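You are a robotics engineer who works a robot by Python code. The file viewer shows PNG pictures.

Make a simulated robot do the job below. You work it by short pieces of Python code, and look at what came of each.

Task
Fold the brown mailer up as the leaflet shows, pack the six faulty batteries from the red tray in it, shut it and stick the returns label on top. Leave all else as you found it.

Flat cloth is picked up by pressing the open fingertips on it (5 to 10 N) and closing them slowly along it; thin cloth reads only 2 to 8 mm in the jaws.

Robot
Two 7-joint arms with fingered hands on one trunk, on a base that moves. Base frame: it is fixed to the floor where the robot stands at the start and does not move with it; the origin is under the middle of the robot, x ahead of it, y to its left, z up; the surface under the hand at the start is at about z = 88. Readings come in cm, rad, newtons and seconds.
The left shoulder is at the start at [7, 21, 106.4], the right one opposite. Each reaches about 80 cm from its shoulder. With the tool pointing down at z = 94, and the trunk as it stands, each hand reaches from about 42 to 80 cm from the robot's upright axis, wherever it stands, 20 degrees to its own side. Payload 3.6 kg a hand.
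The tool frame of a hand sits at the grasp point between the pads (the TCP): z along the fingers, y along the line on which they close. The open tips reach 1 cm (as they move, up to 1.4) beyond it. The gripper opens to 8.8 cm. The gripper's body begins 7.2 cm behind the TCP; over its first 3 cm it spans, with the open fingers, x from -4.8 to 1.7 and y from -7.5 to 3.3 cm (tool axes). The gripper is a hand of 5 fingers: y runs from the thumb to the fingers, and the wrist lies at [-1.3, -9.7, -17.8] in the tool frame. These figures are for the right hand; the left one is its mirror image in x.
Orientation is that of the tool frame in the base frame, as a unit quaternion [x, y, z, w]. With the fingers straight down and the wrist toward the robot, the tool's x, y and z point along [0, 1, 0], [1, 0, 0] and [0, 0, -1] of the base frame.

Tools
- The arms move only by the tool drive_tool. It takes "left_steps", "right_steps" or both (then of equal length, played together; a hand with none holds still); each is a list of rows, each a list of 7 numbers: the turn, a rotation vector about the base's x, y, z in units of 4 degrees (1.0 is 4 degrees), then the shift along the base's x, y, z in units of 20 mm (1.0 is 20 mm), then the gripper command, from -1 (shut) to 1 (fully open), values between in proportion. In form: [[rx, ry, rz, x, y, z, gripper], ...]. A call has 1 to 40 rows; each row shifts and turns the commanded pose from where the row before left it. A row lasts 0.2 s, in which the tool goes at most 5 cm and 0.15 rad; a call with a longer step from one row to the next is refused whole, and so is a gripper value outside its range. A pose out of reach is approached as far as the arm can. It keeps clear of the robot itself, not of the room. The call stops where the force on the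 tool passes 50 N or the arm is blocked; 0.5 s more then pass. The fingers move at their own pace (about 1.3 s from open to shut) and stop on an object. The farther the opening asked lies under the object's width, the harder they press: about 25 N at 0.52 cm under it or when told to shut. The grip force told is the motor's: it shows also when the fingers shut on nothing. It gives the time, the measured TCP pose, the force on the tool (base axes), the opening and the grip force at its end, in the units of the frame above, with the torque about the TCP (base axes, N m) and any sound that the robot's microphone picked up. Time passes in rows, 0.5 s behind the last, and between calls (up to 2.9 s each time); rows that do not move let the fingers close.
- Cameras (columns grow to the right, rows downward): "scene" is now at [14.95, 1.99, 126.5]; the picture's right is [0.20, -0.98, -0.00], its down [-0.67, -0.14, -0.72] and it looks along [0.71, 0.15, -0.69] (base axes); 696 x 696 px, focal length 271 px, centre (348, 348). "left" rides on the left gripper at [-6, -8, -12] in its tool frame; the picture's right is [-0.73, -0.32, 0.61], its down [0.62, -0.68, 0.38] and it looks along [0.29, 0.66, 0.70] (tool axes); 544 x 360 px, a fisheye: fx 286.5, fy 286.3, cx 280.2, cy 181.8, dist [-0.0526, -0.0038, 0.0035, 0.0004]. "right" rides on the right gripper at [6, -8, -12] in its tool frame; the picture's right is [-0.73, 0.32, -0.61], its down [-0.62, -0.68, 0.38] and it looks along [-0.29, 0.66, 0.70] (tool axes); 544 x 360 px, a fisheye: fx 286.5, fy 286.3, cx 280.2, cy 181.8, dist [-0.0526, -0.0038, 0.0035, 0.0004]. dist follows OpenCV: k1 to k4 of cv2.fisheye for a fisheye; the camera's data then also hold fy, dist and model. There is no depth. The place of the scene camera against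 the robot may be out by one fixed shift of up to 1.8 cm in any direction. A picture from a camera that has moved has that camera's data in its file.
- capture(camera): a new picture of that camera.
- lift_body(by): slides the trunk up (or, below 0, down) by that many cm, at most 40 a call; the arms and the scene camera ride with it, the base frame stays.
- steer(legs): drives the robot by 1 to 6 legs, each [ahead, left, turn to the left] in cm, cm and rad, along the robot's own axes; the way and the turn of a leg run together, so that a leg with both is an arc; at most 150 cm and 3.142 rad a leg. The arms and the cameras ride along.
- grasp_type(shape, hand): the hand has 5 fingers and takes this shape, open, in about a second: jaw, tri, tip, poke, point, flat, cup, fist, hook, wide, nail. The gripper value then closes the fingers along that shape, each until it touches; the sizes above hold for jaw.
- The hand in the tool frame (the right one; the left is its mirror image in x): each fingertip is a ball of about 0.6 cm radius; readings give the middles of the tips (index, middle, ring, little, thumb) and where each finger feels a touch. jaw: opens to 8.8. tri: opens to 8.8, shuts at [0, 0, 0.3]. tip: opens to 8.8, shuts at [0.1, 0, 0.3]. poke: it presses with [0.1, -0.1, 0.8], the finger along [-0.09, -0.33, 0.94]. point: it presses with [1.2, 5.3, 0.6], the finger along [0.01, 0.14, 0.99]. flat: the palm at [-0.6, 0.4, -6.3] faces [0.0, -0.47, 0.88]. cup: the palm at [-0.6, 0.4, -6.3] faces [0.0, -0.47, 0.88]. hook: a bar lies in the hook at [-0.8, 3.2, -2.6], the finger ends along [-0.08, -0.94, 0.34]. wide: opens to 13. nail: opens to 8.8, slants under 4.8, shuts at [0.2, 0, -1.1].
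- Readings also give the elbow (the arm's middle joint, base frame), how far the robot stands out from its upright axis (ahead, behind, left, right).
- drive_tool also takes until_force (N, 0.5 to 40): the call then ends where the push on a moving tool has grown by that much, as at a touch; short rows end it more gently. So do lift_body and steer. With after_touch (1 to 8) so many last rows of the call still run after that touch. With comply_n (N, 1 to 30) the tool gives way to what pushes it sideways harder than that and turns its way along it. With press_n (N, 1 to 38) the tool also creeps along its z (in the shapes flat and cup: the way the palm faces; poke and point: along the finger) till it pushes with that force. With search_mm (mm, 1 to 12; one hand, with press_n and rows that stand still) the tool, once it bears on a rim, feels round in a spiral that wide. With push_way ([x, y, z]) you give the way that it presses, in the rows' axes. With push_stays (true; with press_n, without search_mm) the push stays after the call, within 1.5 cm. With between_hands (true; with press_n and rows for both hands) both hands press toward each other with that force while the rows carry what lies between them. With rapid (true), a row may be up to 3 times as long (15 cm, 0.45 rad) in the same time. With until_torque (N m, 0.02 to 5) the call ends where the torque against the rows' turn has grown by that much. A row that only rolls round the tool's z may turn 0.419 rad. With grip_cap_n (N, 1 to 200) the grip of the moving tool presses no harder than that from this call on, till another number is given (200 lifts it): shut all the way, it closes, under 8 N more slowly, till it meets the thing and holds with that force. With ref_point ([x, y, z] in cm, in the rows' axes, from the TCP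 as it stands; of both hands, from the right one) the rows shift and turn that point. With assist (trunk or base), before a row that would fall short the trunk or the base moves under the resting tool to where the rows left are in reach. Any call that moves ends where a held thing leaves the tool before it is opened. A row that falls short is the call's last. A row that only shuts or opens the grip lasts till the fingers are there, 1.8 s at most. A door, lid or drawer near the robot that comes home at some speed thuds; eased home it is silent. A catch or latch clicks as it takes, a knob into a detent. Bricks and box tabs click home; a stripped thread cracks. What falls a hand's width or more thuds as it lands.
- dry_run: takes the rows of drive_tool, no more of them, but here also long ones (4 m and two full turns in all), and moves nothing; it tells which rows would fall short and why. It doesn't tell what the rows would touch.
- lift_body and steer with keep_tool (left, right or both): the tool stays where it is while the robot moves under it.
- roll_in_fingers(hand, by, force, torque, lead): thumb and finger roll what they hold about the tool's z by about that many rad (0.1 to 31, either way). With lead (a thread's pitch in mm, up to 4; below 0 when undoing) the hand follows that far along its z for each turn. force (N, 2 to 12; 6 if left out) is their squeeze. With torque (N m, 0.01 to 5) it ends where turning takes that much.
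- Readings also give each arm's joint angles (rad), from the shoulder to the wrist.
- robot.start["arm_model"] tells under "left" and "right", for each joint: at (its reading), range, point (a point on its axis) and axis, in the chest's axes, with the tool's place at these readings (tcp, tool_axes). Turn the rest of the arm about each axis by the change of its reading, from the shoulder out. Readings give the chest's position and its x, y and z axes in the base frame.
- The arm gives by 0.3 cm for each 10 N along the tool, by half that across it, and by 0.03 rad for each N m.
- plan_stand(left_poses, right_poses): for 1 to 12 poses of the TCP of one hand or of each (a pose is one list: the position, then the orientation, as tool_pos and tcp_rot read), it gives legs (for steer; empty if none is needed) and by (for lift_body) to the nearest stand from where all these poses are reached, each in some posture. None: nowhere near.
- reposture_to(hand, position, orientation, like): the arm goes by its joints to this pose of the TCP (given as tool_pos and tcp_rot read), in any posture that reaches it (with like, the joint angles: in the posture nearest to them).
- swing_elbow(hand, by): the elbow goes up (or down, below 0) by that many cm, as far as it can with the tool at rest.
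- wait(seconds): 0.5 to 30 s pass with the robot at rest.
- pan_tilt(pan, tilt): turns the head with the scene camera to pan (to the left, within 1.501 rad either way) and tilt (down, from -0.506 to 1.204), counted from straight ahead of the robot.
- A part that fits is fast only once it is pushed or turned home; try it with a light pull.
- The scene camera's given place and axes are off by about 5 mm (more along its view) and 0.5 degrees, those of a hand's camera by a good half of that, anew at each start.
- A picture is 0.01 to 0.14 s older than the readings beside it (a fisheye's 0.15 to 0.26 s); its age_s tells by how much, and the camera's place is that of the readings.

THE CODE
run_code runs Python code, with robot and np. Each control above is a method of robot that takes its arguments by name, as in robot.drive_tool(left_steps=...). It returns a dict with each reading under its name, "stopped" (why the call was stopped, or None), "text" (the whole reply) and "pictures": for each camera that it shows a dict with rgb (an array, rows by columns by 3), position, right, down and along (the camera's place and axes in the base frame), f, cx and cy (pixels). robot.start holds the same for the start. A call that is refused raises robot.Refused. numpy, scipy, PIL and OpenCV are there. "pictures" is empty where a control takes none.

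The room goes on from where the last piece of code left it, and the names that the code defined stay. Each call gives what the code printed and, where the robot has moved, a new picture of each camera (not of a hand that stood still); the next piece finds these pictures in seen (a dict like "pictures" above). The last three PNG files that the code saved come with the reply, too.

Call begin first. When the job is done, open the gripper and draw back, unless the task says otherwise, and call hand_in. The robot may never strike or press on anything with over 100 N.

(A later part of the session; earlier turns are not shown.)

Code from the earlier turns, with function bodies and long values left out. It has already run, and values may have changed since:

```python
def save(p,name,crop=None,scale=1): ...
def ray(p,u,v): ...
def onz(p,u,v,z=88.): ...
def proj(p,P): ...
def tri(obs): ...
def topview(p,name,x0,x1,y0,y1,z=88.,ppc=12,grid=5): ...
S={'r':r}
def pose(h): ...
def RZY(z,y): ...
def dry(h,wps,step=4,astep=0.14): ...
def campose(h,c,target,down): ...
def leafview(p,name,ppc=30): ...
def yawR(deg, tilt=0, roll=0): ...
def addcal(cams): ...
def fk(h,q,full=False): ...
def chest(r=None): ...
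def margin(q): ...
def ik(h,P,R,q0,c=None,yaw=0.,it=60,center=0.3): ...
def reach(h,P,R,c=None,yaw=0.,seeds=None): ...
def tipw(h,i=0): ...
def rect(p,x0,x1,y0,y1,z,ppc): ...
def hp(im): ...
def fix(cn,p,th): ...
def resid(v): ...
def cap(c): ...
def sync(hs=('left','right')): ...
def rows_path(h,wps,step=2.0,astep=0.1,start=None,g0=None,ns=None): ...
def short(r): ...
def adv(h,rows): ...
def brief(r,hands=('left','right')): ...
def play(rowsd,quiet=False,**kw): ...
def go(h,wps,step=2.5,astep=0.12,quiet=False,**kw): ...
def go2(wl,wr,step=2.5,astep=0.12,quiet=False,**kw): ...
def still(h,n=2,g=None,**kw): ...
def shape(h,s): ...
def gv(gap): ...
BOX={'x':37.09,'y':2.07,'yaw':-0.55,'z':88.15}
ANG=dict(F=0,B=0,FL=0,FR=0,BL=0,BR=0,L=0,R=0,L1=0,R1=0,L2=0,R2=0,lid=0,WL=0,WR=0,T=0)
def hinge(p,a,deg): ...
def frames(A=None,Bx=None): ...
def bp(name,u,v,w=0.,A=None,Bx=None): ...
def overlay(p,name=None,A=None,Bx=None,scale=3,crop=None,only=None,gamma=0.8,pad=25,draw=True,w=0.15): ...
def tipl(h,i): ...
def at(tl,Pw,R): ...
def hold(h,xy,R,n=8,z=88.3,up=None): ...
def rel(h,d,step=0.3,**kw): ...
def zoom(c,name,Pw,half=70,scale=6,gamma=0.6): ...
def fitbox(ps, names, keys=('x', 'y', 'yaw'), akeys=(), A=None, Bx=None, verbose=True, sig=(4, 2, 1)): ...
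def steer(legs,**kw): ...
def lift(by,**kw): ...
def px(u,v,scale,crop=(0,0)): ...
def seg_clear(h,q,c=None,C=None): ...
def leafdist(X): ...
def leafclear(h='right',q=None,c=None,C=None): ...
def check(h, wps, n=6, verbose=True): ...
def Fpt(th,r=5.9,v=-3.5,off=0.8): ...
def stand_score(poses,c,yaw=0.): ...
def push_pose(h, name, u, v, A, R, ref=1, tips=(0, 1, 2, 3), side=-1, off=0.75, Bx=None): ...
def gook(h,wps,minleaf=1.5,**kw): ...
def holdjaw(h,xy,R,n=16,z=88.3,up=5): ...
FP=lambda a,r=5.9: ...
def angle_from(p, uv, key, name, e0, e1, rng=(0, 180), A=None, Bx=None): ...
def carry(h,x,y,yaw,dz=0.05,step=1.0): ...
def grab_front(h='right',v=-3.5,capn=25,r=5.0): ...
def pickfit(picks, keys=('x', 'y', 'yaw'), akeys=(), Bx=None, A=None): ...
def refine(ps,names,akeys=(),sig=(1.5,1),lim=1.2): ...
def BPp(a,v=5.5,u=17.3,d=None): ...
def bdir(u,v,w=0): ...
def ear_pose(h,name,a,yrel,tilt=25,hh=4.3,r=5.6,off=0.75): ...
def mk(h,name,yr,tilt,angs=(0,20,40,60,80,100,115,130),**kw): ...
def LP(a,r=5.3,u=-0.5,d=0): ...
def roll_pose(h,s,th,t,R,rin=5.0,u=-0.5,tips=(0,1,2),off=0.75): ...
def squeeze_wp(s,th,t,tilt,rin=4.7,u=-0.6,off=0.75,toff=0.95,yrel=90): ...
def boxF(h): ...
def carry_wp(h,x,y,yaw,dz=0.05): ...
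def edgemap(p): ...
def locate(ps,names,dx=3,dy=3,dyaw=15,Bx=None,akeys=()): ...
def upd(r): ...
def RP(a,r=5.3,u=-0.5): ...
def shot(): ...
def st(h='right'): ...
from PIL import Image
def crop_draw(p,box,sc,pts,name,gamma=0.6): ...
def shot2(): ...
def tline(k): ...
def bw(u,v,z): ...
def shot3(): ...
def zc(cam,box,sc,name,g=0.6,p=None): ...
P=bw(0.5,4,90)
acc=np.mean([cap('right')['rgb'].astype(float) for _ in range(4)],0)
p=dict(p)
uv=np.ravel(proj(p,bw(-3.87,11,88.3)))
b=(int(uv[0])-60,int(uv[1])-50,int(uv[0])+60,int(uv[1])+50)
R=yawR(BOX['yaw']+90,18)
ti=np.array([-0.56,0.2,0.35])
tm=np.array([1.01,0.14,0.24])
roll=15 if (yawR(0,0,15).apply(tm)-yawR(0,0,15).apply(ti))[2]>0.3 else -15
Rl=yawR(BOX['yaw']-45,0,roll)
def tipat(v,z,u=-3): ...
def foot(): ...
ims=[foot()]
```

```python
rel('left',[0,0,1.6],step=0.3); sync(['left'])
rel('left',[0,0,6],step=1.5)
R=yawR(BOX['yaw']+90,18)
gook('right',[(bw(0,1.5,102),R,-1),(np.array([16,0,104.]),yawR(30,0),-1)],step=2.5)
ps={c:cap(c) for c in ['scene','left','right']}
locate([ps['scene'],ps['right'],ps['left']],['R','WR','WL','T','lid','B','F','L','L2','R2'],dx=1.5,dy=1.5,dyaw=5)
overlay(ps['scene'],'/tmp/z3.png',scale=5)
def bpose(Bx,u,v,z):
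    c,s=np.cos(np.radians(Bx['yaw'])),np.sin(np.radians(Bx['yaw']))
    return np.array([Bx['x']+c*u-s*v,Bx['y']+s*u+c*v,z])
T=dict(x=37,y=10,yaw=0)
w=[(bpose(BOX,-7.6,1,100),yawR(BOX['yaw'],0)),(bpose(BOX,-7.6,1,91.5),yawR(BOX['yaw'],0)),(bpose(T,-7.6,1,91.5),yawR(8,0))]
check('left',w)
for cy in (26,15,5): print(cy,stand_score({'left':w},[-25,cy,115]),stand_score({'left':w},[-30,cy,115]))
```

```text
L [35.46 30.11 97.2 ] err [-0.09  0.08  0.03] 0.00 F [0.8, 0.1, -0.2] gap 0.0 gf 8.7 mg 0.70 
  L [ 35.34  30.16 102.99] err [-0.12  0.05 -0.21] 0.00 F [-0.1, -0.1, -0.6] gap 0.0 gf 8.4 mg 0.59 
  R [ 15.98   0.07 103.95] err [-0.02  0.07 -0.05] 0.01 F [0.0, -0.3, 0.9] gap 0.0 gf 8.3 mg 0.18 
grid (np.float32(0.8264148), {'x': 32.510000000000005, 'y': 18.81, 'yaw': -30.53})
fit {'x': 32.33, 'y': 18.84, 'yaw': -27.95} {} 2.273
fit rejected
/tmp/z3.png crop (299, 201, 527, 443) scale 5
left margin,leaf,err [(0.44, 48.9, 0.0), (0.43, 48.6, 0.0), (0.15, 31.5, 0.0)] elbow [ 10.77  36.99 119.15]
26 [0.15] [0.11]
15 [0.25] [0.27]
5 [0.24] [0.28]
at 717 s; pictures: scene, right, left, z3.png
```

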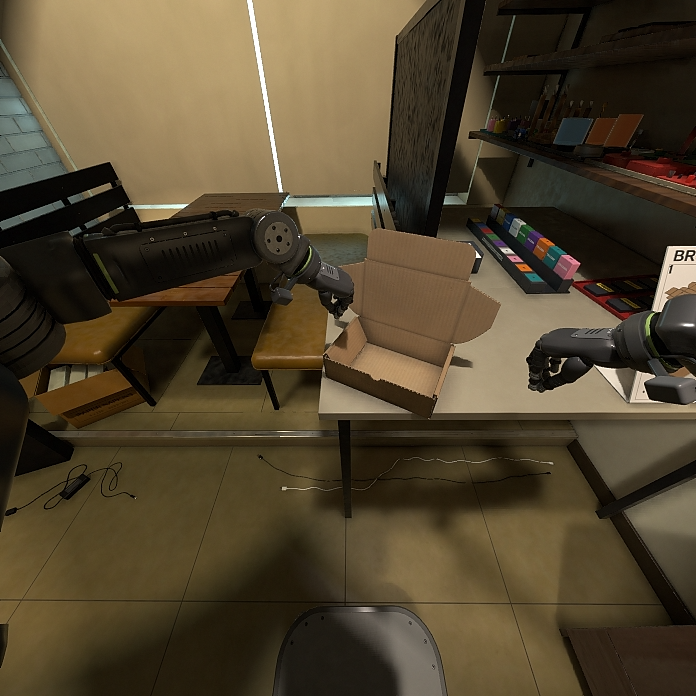

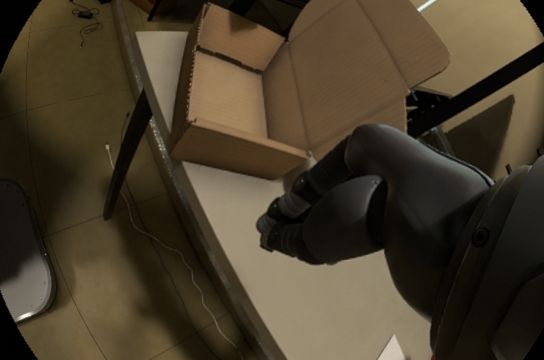

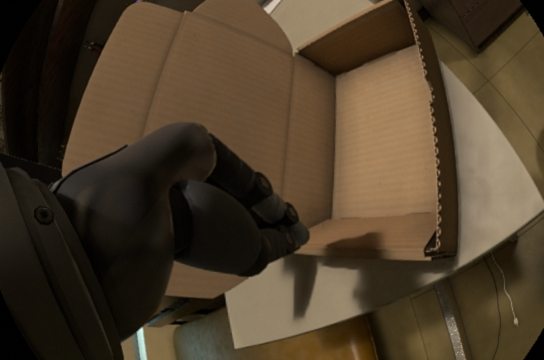

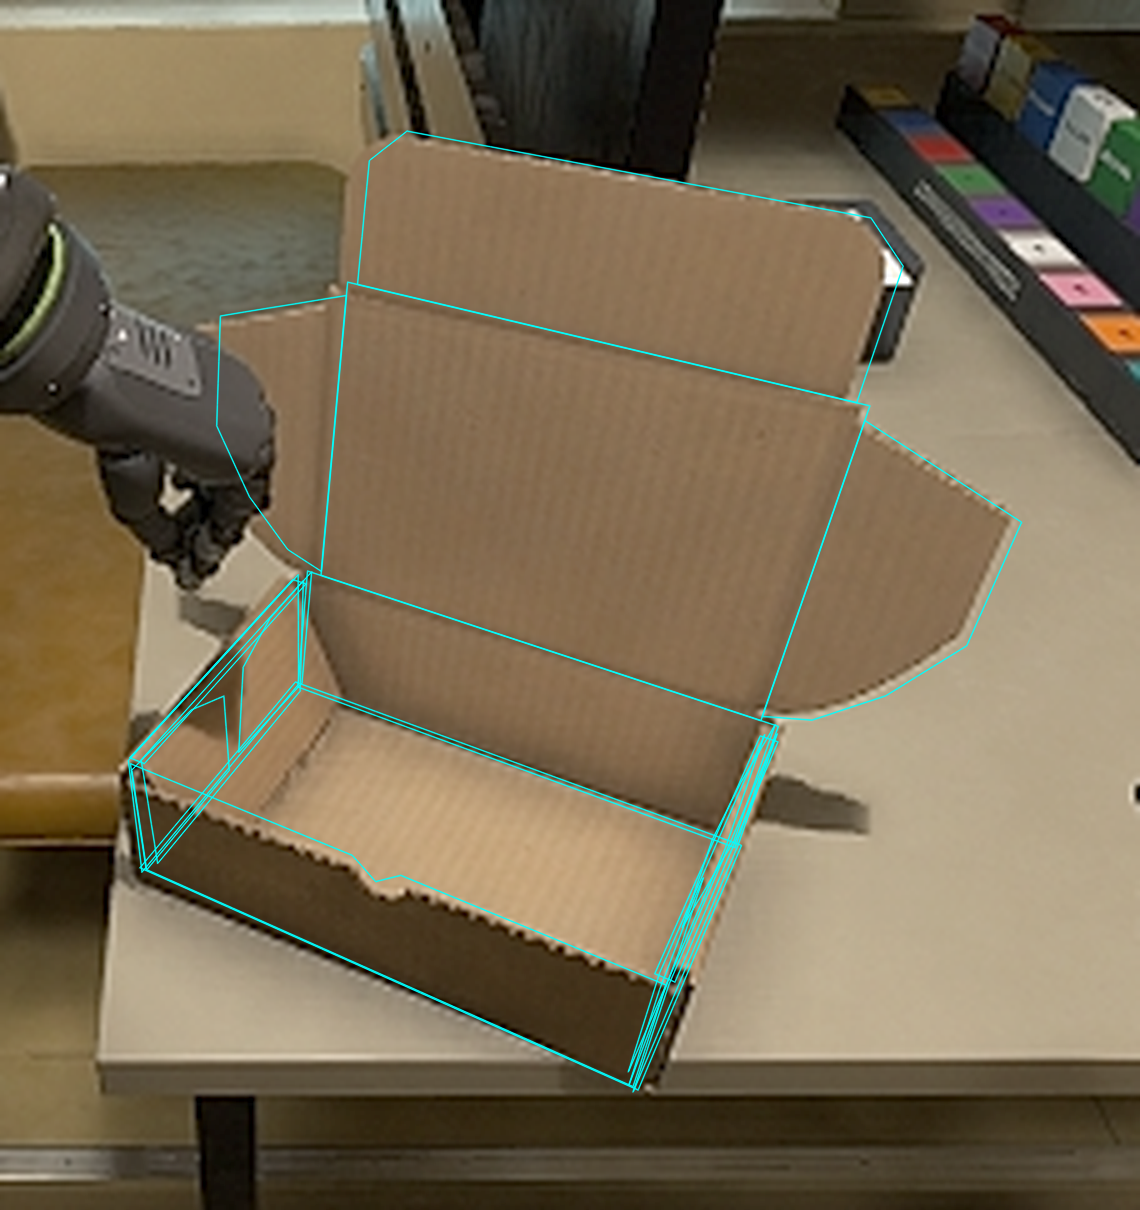

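```python
ANG.update(L=85,L1=70,L2=85)
ps={c:cap(c) for c in ['scene','left','right']}
locate([ps['scene'],ps['right'],ps['left']],['R','WR','WL','T','lid','B','F','L','R2'],dx=1.5,dy=1.5,dyaw=6)
overlay(ps['scene'],'/tmp/z3.png',scale=5)
overlay(ps['right'],'/tmp/z2.png',scale=4,crop=(150,0,470,200))
for tilt in (45,60):
  for yrel in (0,10,20):
    R=yawR(BOX['yaw']+yrel,tilt); C=bw(-18,11,98.5+(2 if tilt==45 else 0)); P=C-R.apply([6,-8,-12])
    print(tilt,yrel,P,[stand_score({'right':[(P,R)]},[cx,cy,115]) for cx,cy in [(-25,26),(-35,26),(-35,40),(-45,45)]])
```

```text
grid (np.float32(1.1398407), {'x': 32.010000000000005, 'y': 18.81, 'yaw': -27.53})
fit {'x': 32.29, 'y': 18.84, 'yaw': -27.56} {} 2.348
/tmp/z3.png crop (296, 202, 525, 443) scale 5
/tmp/z2.png crop (150, 0, 470, 200) scale 4
45 0 [31.18 25.06 97.67] [[-0.1, 52], [-0.05, 51], [-0.08, 52], [0.2, 52]]
45 10 [33.09 26.93 97.67] [[-0.03, 51], [0.01, 46], [0.0, 43], [0.41, 53]]
45 20 [34.65 29.11 97.67] [[-0.04, 46], [0.11, 40], [0.21, 42], [0.64, 53]]
60 0 [31.41 24.94 99.43] [[-0.46, 53], [-0.41, 53], [0.2, 49], [0.15, 52]]
60 10 [33.33 26.86 99.43] [[0.17, 41], [0.11, 41], [0.18, 43], [0.35, 53]]
60 20 [34.9  29.08 99.43] [[0.28, 39], [0.17, 39], [0.25, 41], [0.58, 53]]
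at 720 s; pictures: z3.png, z2.png
```

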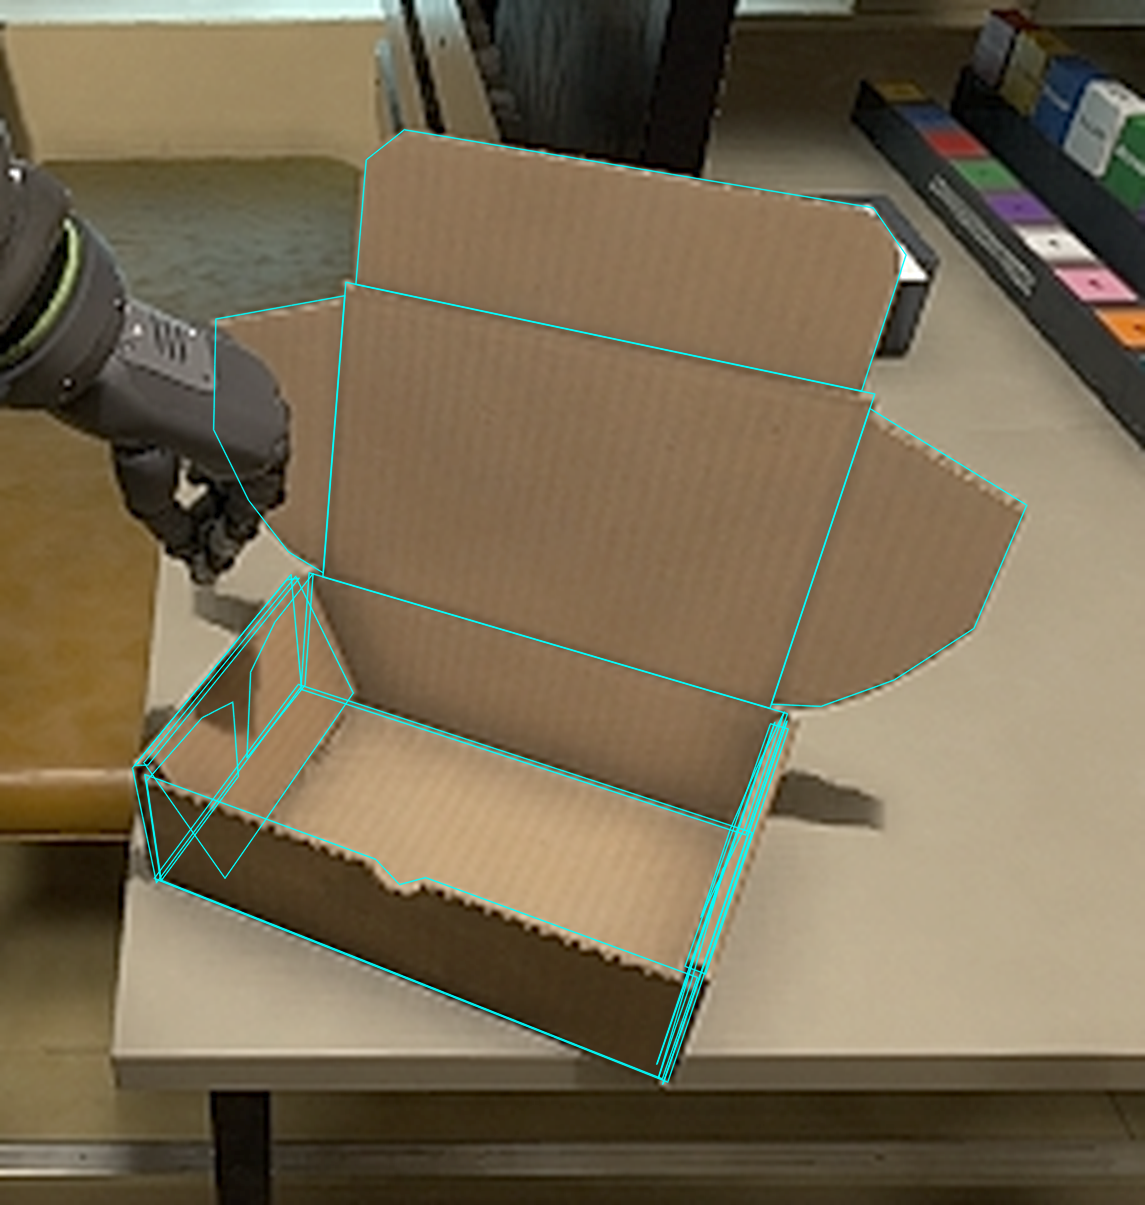

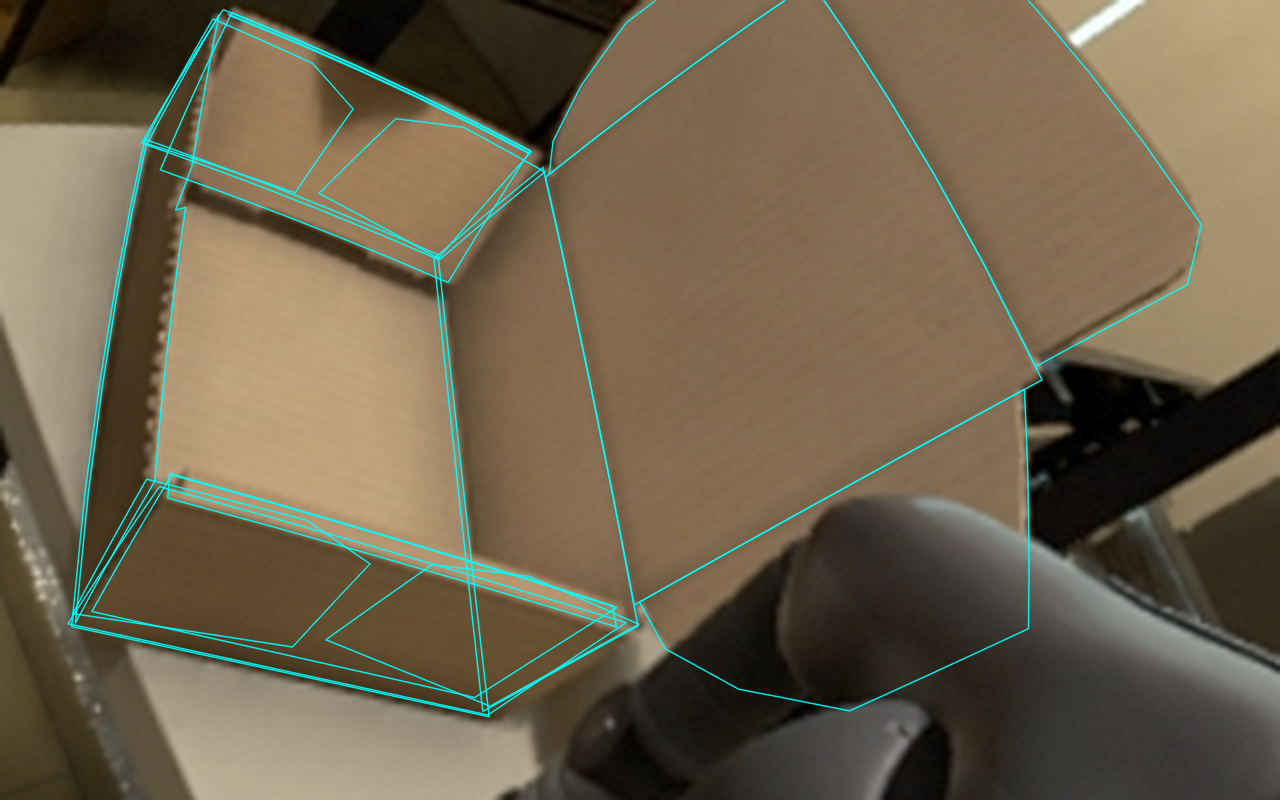

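```python
best=[]
for tilt in (35,45,55):
  for yrel in (-20,-10,0,10):
    R=yawR(BOX['yaw']+yrel,tilt); C=bw(-17.5,11.3,97.5); P=C-R.apply([-6,-8,-12])
    d=P-bw(0,0,P[2])
    print(tilt,yrel,np.round([d@bdir(1,0,0),d@bdir(0,1,0),P[2]],1),stand_score({'left':[(P,R)]},[-25,26,115]))
```

```text
35 -20 [-2.8 12.3 92.3] [0.85]
35 -10 [-3.2 14.9 92.3] [0.78]
35 0 [-4.1 17.3 92.3] [0.72]
35 10 [-5.3 19.5 92.3] [0.65]
45 -20 [-2.2 12.1 94.7] [0.85]
45 -10 [-2.5 14.8 94.7] [0.78]
45 0 [-3.4 17.3 94.7] [0.71]
45 10 [-4.6 19.7 94.7] [0.64]
55 -20 [-1.9 12.  97.2] [0.85]
55 -10 [-2.3 14.7 97.2] [0.78]
55 0 [-3.1 17.3 97.2] [0.71]
55 10 [-4.3 19.7 97.2] [0.64]
at 720 s; pictures: none, as the robot has not moved
```

```python
Rv=yawR(BOX['yaw']+0,45); C=bw(-17.5,11.4,97.8); Pv=C-Rv.apply([-6,-8,-12])
gook('left',[(bw(-4,19,103),yawR(BOX['yaw']-10,20),-1),(Pv+[0,0,4],Rv,-1),(Pv,Rv,-1)],step=2)
def endview(n=3,sc=10,half=40):
    acc=np.mean([cap('left')['rgb'].astype(float) for _ in range(n)],0)
    p=dict(cap('left')); p['rgb']=acc.astype(np.uint8)
    uv=np.ravel(proj(p,bw(-7,11.3,95.2)))
    b=(int(uv[0])-half,int(uv[1])-half,int(uv[0])+half,int(uv[1])+half)
    return zc('left',b,sc,None,p=p),p
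a,p=endview(sc=12,half=50); Image.fromarray(a).save('/tmp/z1.png')
```

```text
L [37.37 35.7  94.77] err [ 0.01 -0.12 -0.2 ] 0.00 F [0.7, 0.8, -0.5] gap 0.0 gf 8.1 mg 0.69
at 726 s; pictures: scene, left, z1.png
```

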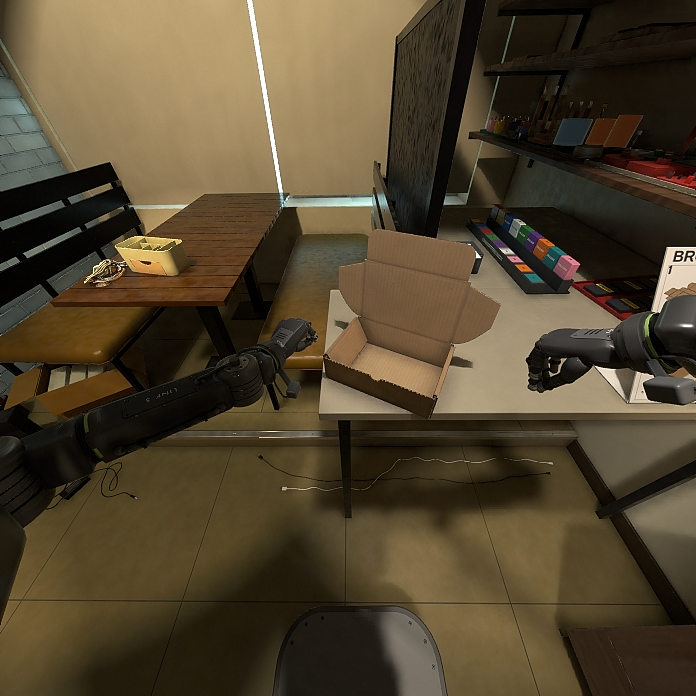

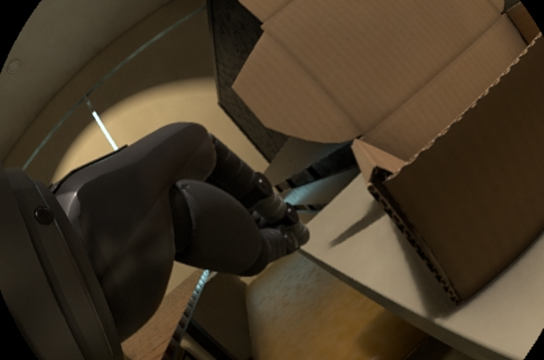

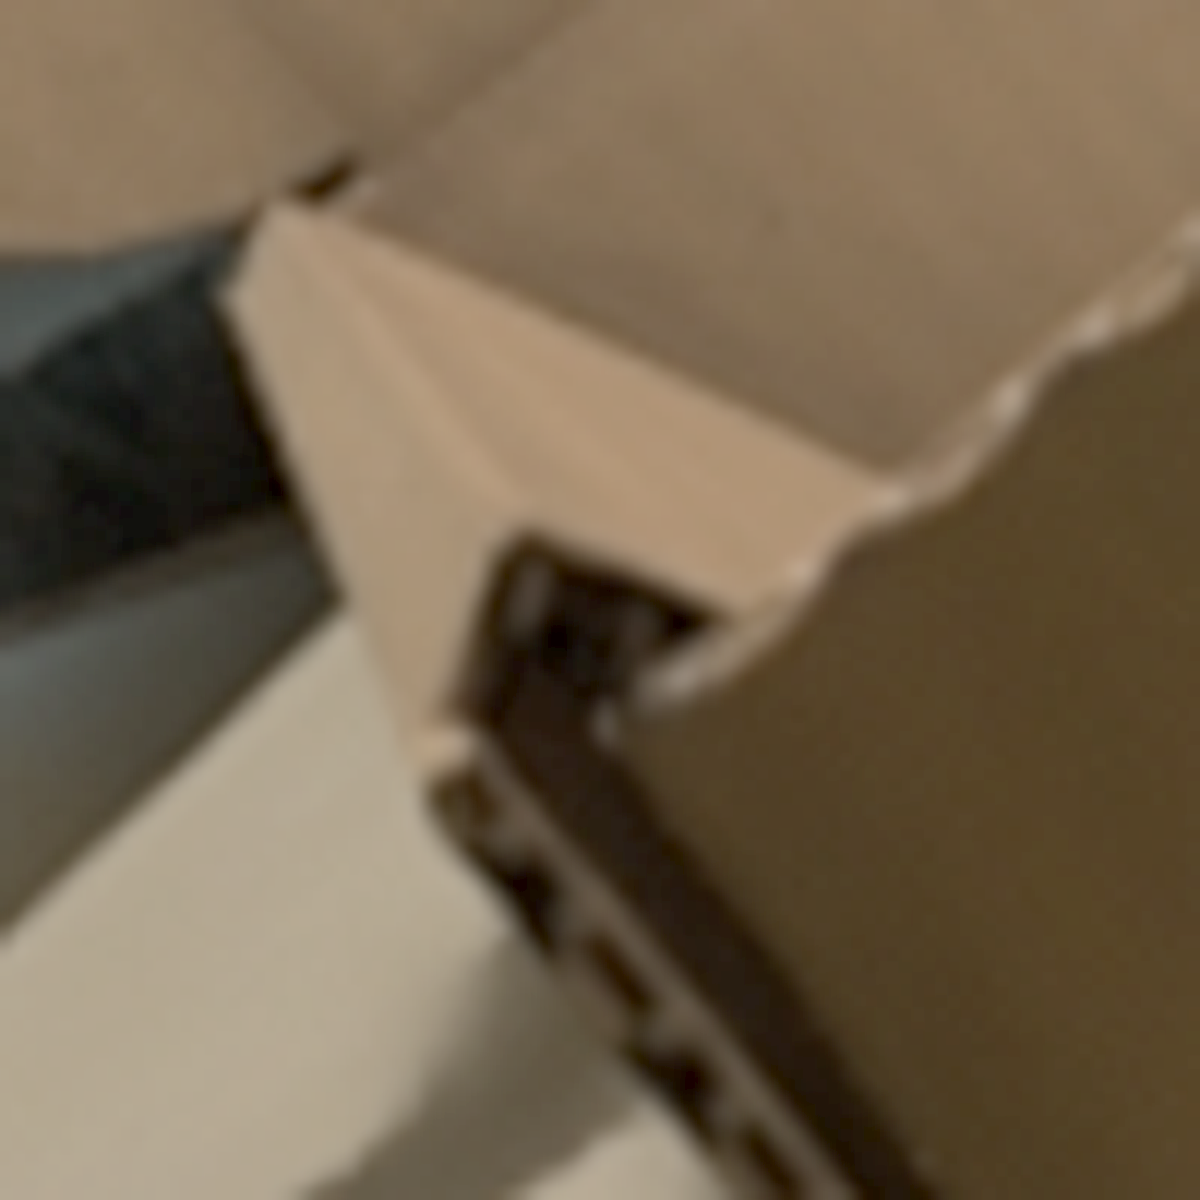

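```python
import cv2
def rect(p,O,ex,ey,w,h,ppc,g=0.6,grid=None):
    xs=(np.arange(int(w*ppc))+.5)/ppc; ys=(np.arange(int(h*ppc))+.5)/ppc
    X,Y=np.meshgrid(xs,ys)
    P=np.array(O)[None,None]+X[...,None]*np.array(ex)+Y[...,None]*np.array(ey)
    uv=np.array(proj(p,P.reshape(-1,3))).reshape(-1,2).astype(np.float32).reshape(X.shape+(2,))
    a=cv2.remap(p['rgb'],uv[...,0],uv[...,1],cv2.INTER_CUBIC)
    a=((a/255.)**g*255).astype(np.uint8)
    if grid:
        for x in np.arange(0,w,grid):
            for y in np.arange(0,h,grid):
                cv2.circle(a,(int(x*ppc),int(y*ppc)),1,(0,255,255),-1)
    return a
print(np.shape(proj(p,np.zeros((5,3))+[30,20,90])))
def prof(p,ppc=150):
    return rect(p,bw(-6.85,13.5,97),-np.array(bdir(0,1,0)),[0,0,-1],4.5,3.5,ppc,grid=0.5)
Image.fromarray(prof(p,250)).save('/tmp/z1.png')
```

```text
(5, 2)
at 726 s; pictures: z1.png
```

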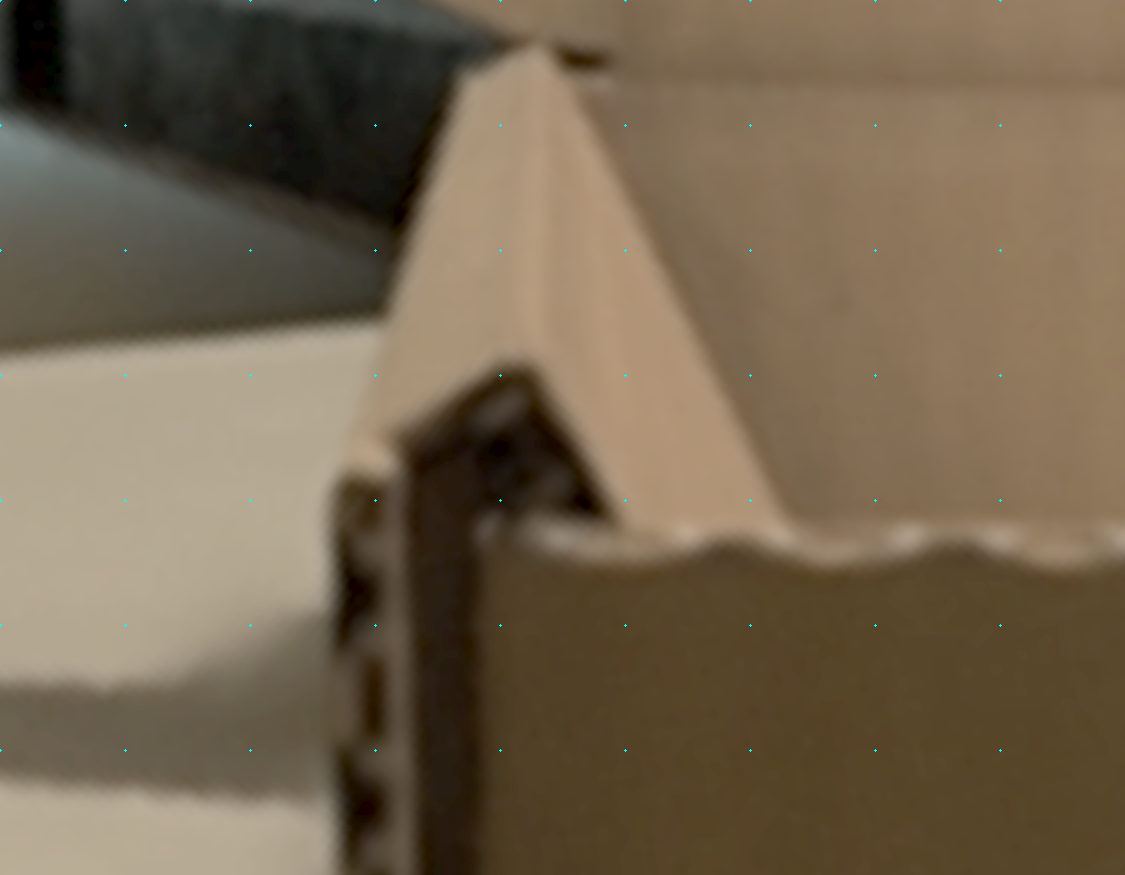

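```python
Rp=yawR(BOX['yaw']+88,0)
gook('right',[(np.array([22,10,103.]),yawR(50,0),-1),(bw(-3,6,101),Rp,-1),(bw(-3,11.2,97.6),Rp,-1)],step=2)
print(tline('right_fingertips'))
def prof2(ppc=130):
    a,p=endview(2)
    return rect(p,bw(-6.85,13.5,98),-np.array(bdir(0,1,0)),[0,0,-1],4.5,4.5,ppc,grid=0.5)
Image.fromarray(prof2(200)).save('/tmp/z1.png')
```

```text
R [34.8  30.11 97.34] err [-0.01 -0.05 -0.26] 0.01 F [-0.6, 0.4, 0.6] gap 0.0 gf 7.8 mg 0.65 
right_fingertips: [[0.46, 0.41, 0.39], [-0.95, 0.22, 0.29], [-2.35, 0.16, -0.04], [-3.54, 0.38, -1.01], [-0.14, -0.16, 0.2]]
at 734 s; pictures: scene, right, z1.png
```

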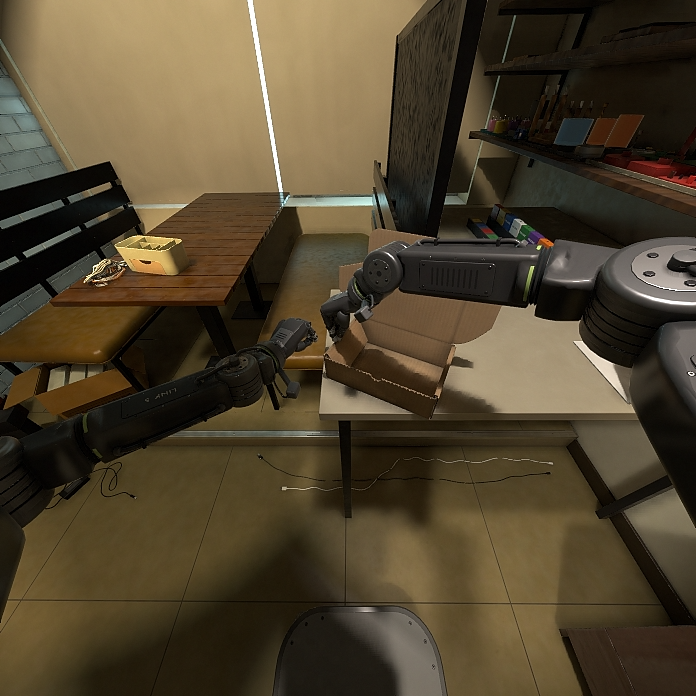

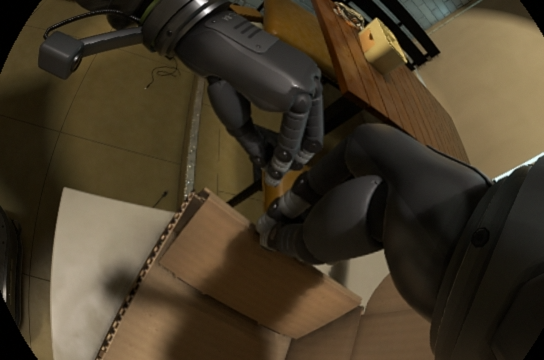

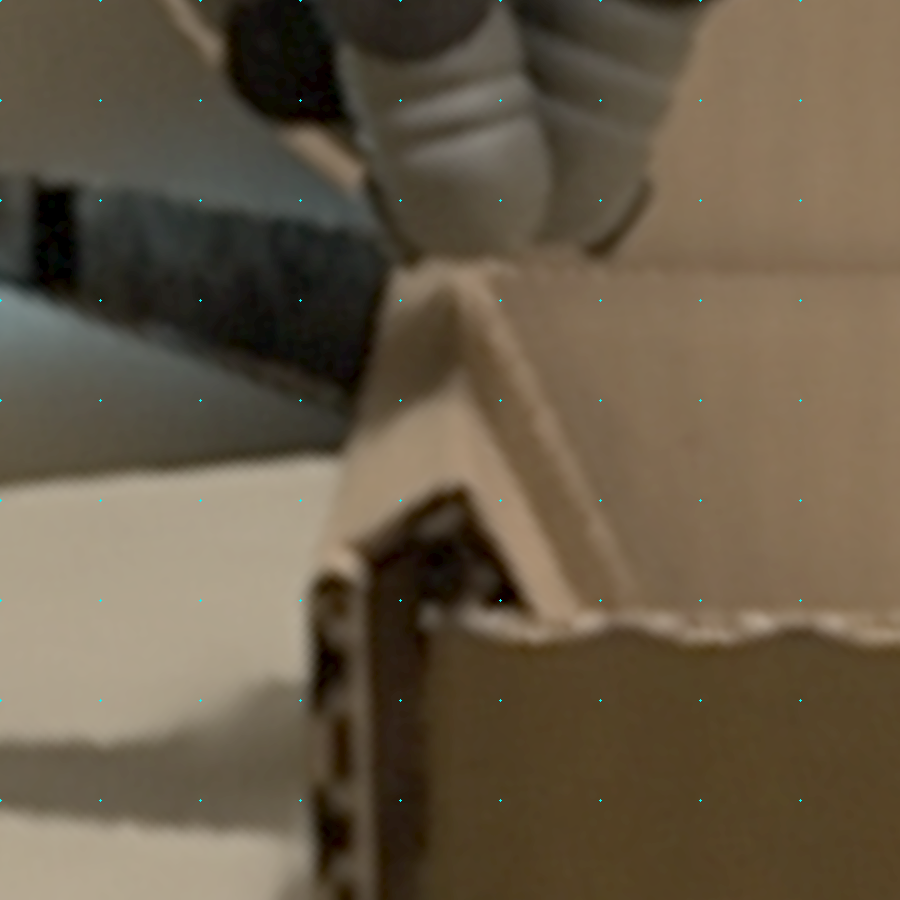

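```python
ims=[]
for v,z in [(11.15,96.3),(11.05,95.95),(10.95,95.6),(10.9,95.25),(10.9,94.9),(10.9,94.6)]:
    go('right',[(bw(-3,v,z),Rp,-1)],step=0.15,grip_cap_n=12)
    ims.append(prof2())
    if S['r']['right_wrist_force'][2]>20: break
while len(ims)<6: ims.append(ims[-1]*0)
Image.fromarray(np.vstack([np.hstack(ims[:3]),np.hstack(ims[3:])])).save('/tmp/z1.png')
```

```text
R [34.8  30.23 96.52] err [0.01 0.12 0.22] 0.01 F [0.2, -0.3, 8.0] gap 0.0 gf 12.3 mg 0.65 ('touch', [[0.72, 0.18, 0.7], None, None, None, None])
  R [34.77 30.   96.38] err [ 0.03 -0.02  0.43] 0.01 F [-1.2, 1.3, 10.9] gap 0.0 gf 12.1 mg 0.64 
  R [34.78 30.01 96.35] err [0.08 0.07 0.75] 0.02 F [4.0, 1.0, 17.1] gap 0.0 gf 12.2 mg 0.64 ('touch', [[0.64, 0.08, 0.7], None, None, None, None])
  R [34.79 30.05 96.33] err [0.12 0.16 1.08] 0.02 F [2.6, 2.3, 23.6] gap 0.0 gf 12.0 mg 0.65 ('touch', [[0.69, 0.2, 0.69], None, None, None, None])
at 744 s; pictures: scene, right, z1.png
```

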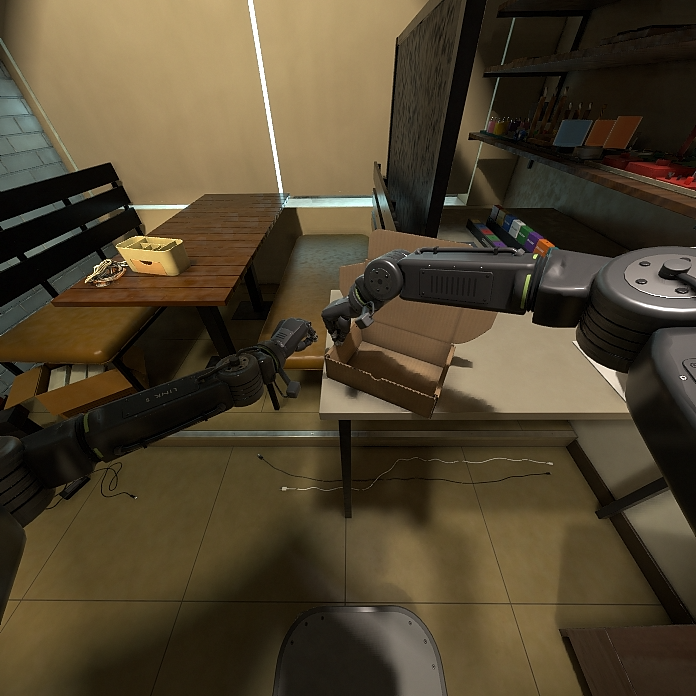

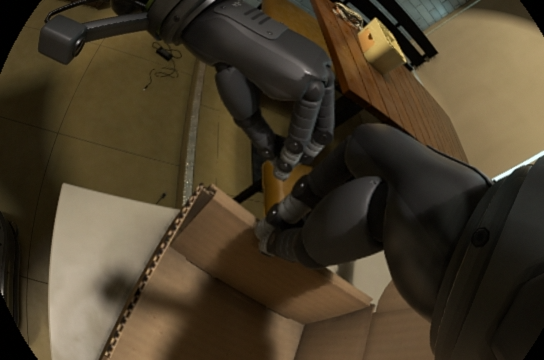

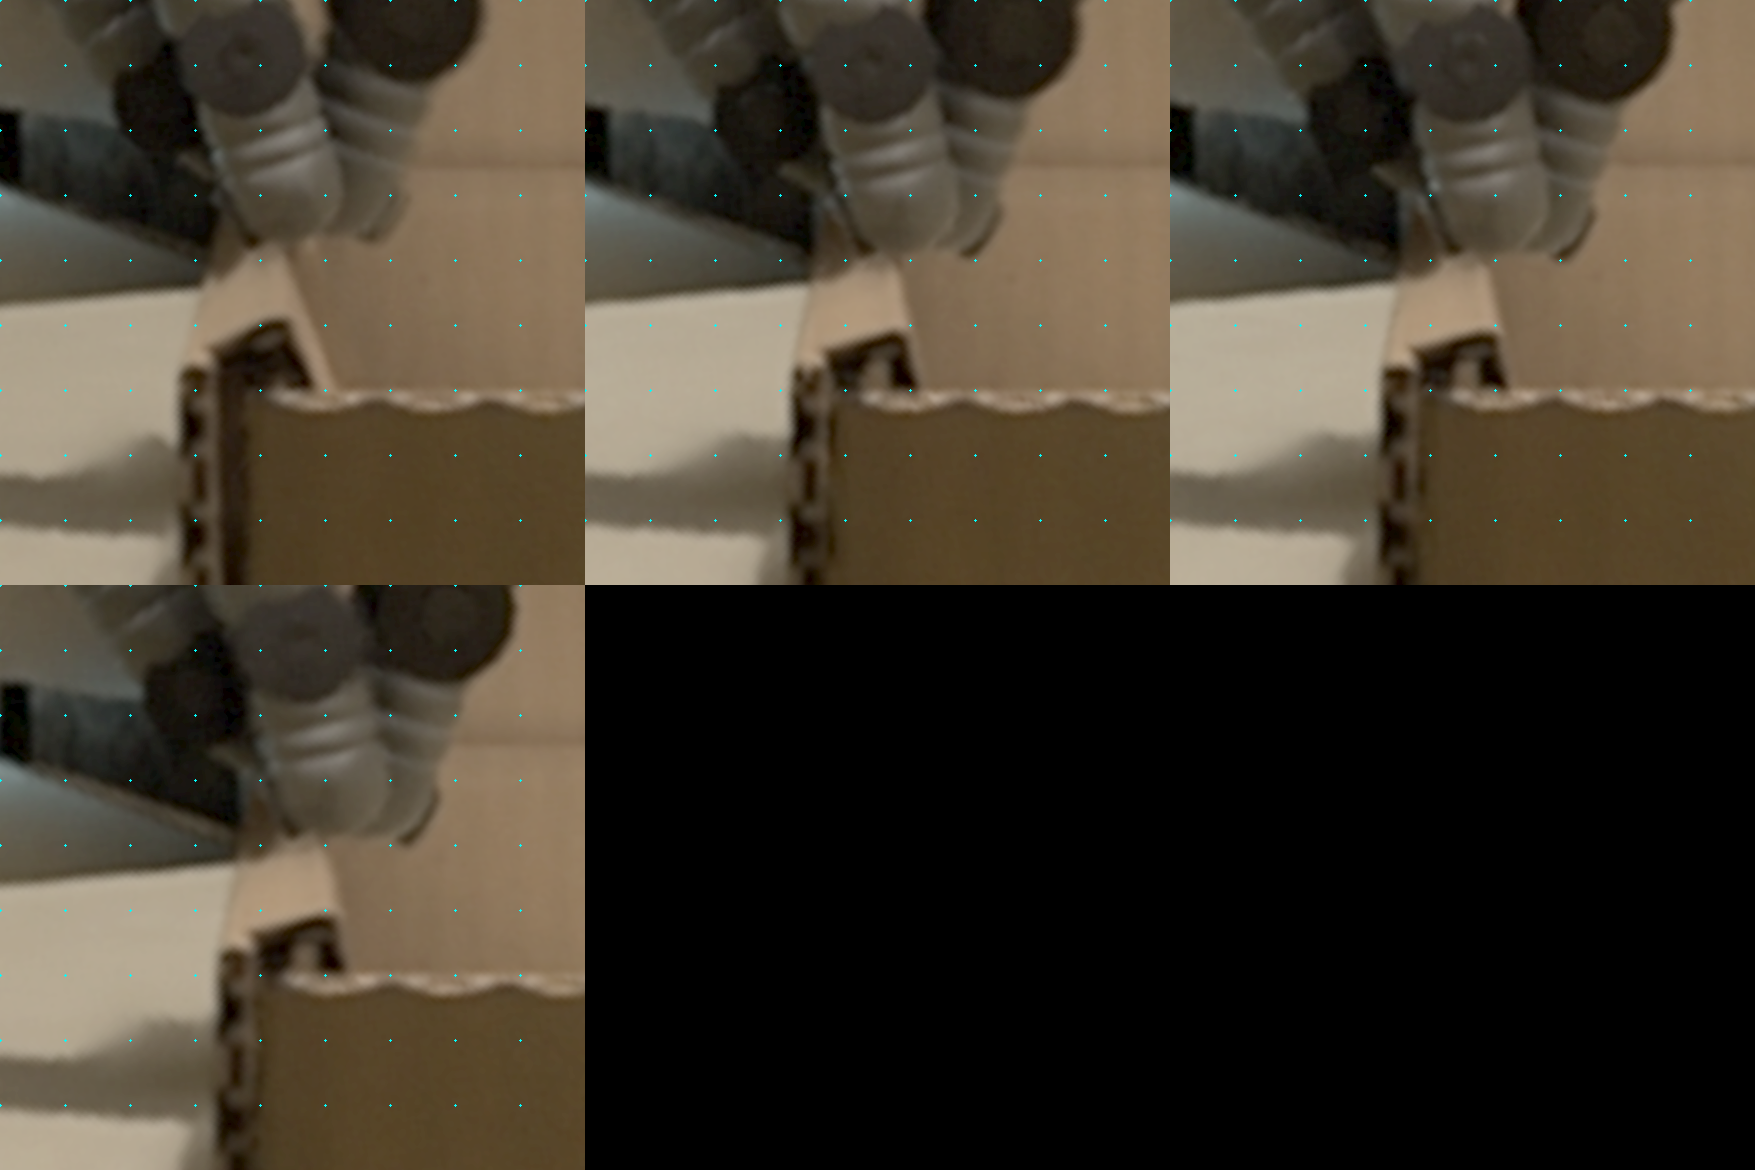

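```python
ims=[]
for z in (95.9,96.5,97.3):
    go('right',[(bw(-3,11.05,z),Rp,-1)],step=0.15,quiet=True); ims.append(prof2())
go('right',[(bw(-1,10.4,99),Rp,-1)],step=0.8,quiet=True)
Rv=yawR(BOX['yaw']+17,45); C=bw(-17,11.5,97.3); Pv=C-Rv.apply([-6,-8,-12])
gook('left',[(Pv,Rv,-1)],step=1.5)
ims.append(prof2())
Image.fromarray(np.vstack([np.hstack(ims[:2]),np.hstack(ims[2:])])).save('/tmp/z1.png')
ps={c:cap(c) for c in ['scene','left','right']}
locate([ps['scene'],ps['right']],['R','WR','WL','T','lid','B','F','L','R2'],dx=1,dy=1,dyaw=3)
overlay(ps['right'],'/tmp/z2.png',scale=4,crop=(60,100,400,360))
```

```text
L [37.55 40.26 94.25] err [ 0.01  0.05 -0.22] 0.01 F [0.1, -0.7, -1.4] gap 0.0 gf 7.9 mg 0.58 
grid (np.float32(0.46960708), {'x': 32.29, 'y': 18.84, 'yaw': -27.56})
fit {'x': 32.55, 'y': 18.7, 'yaw': -27.62} {} 1.278
/tmp/z2.png crop (60, 100, 400, 360) scale 4
at 758 s; pictures: scene, right, left, z1.png, z2.png
```

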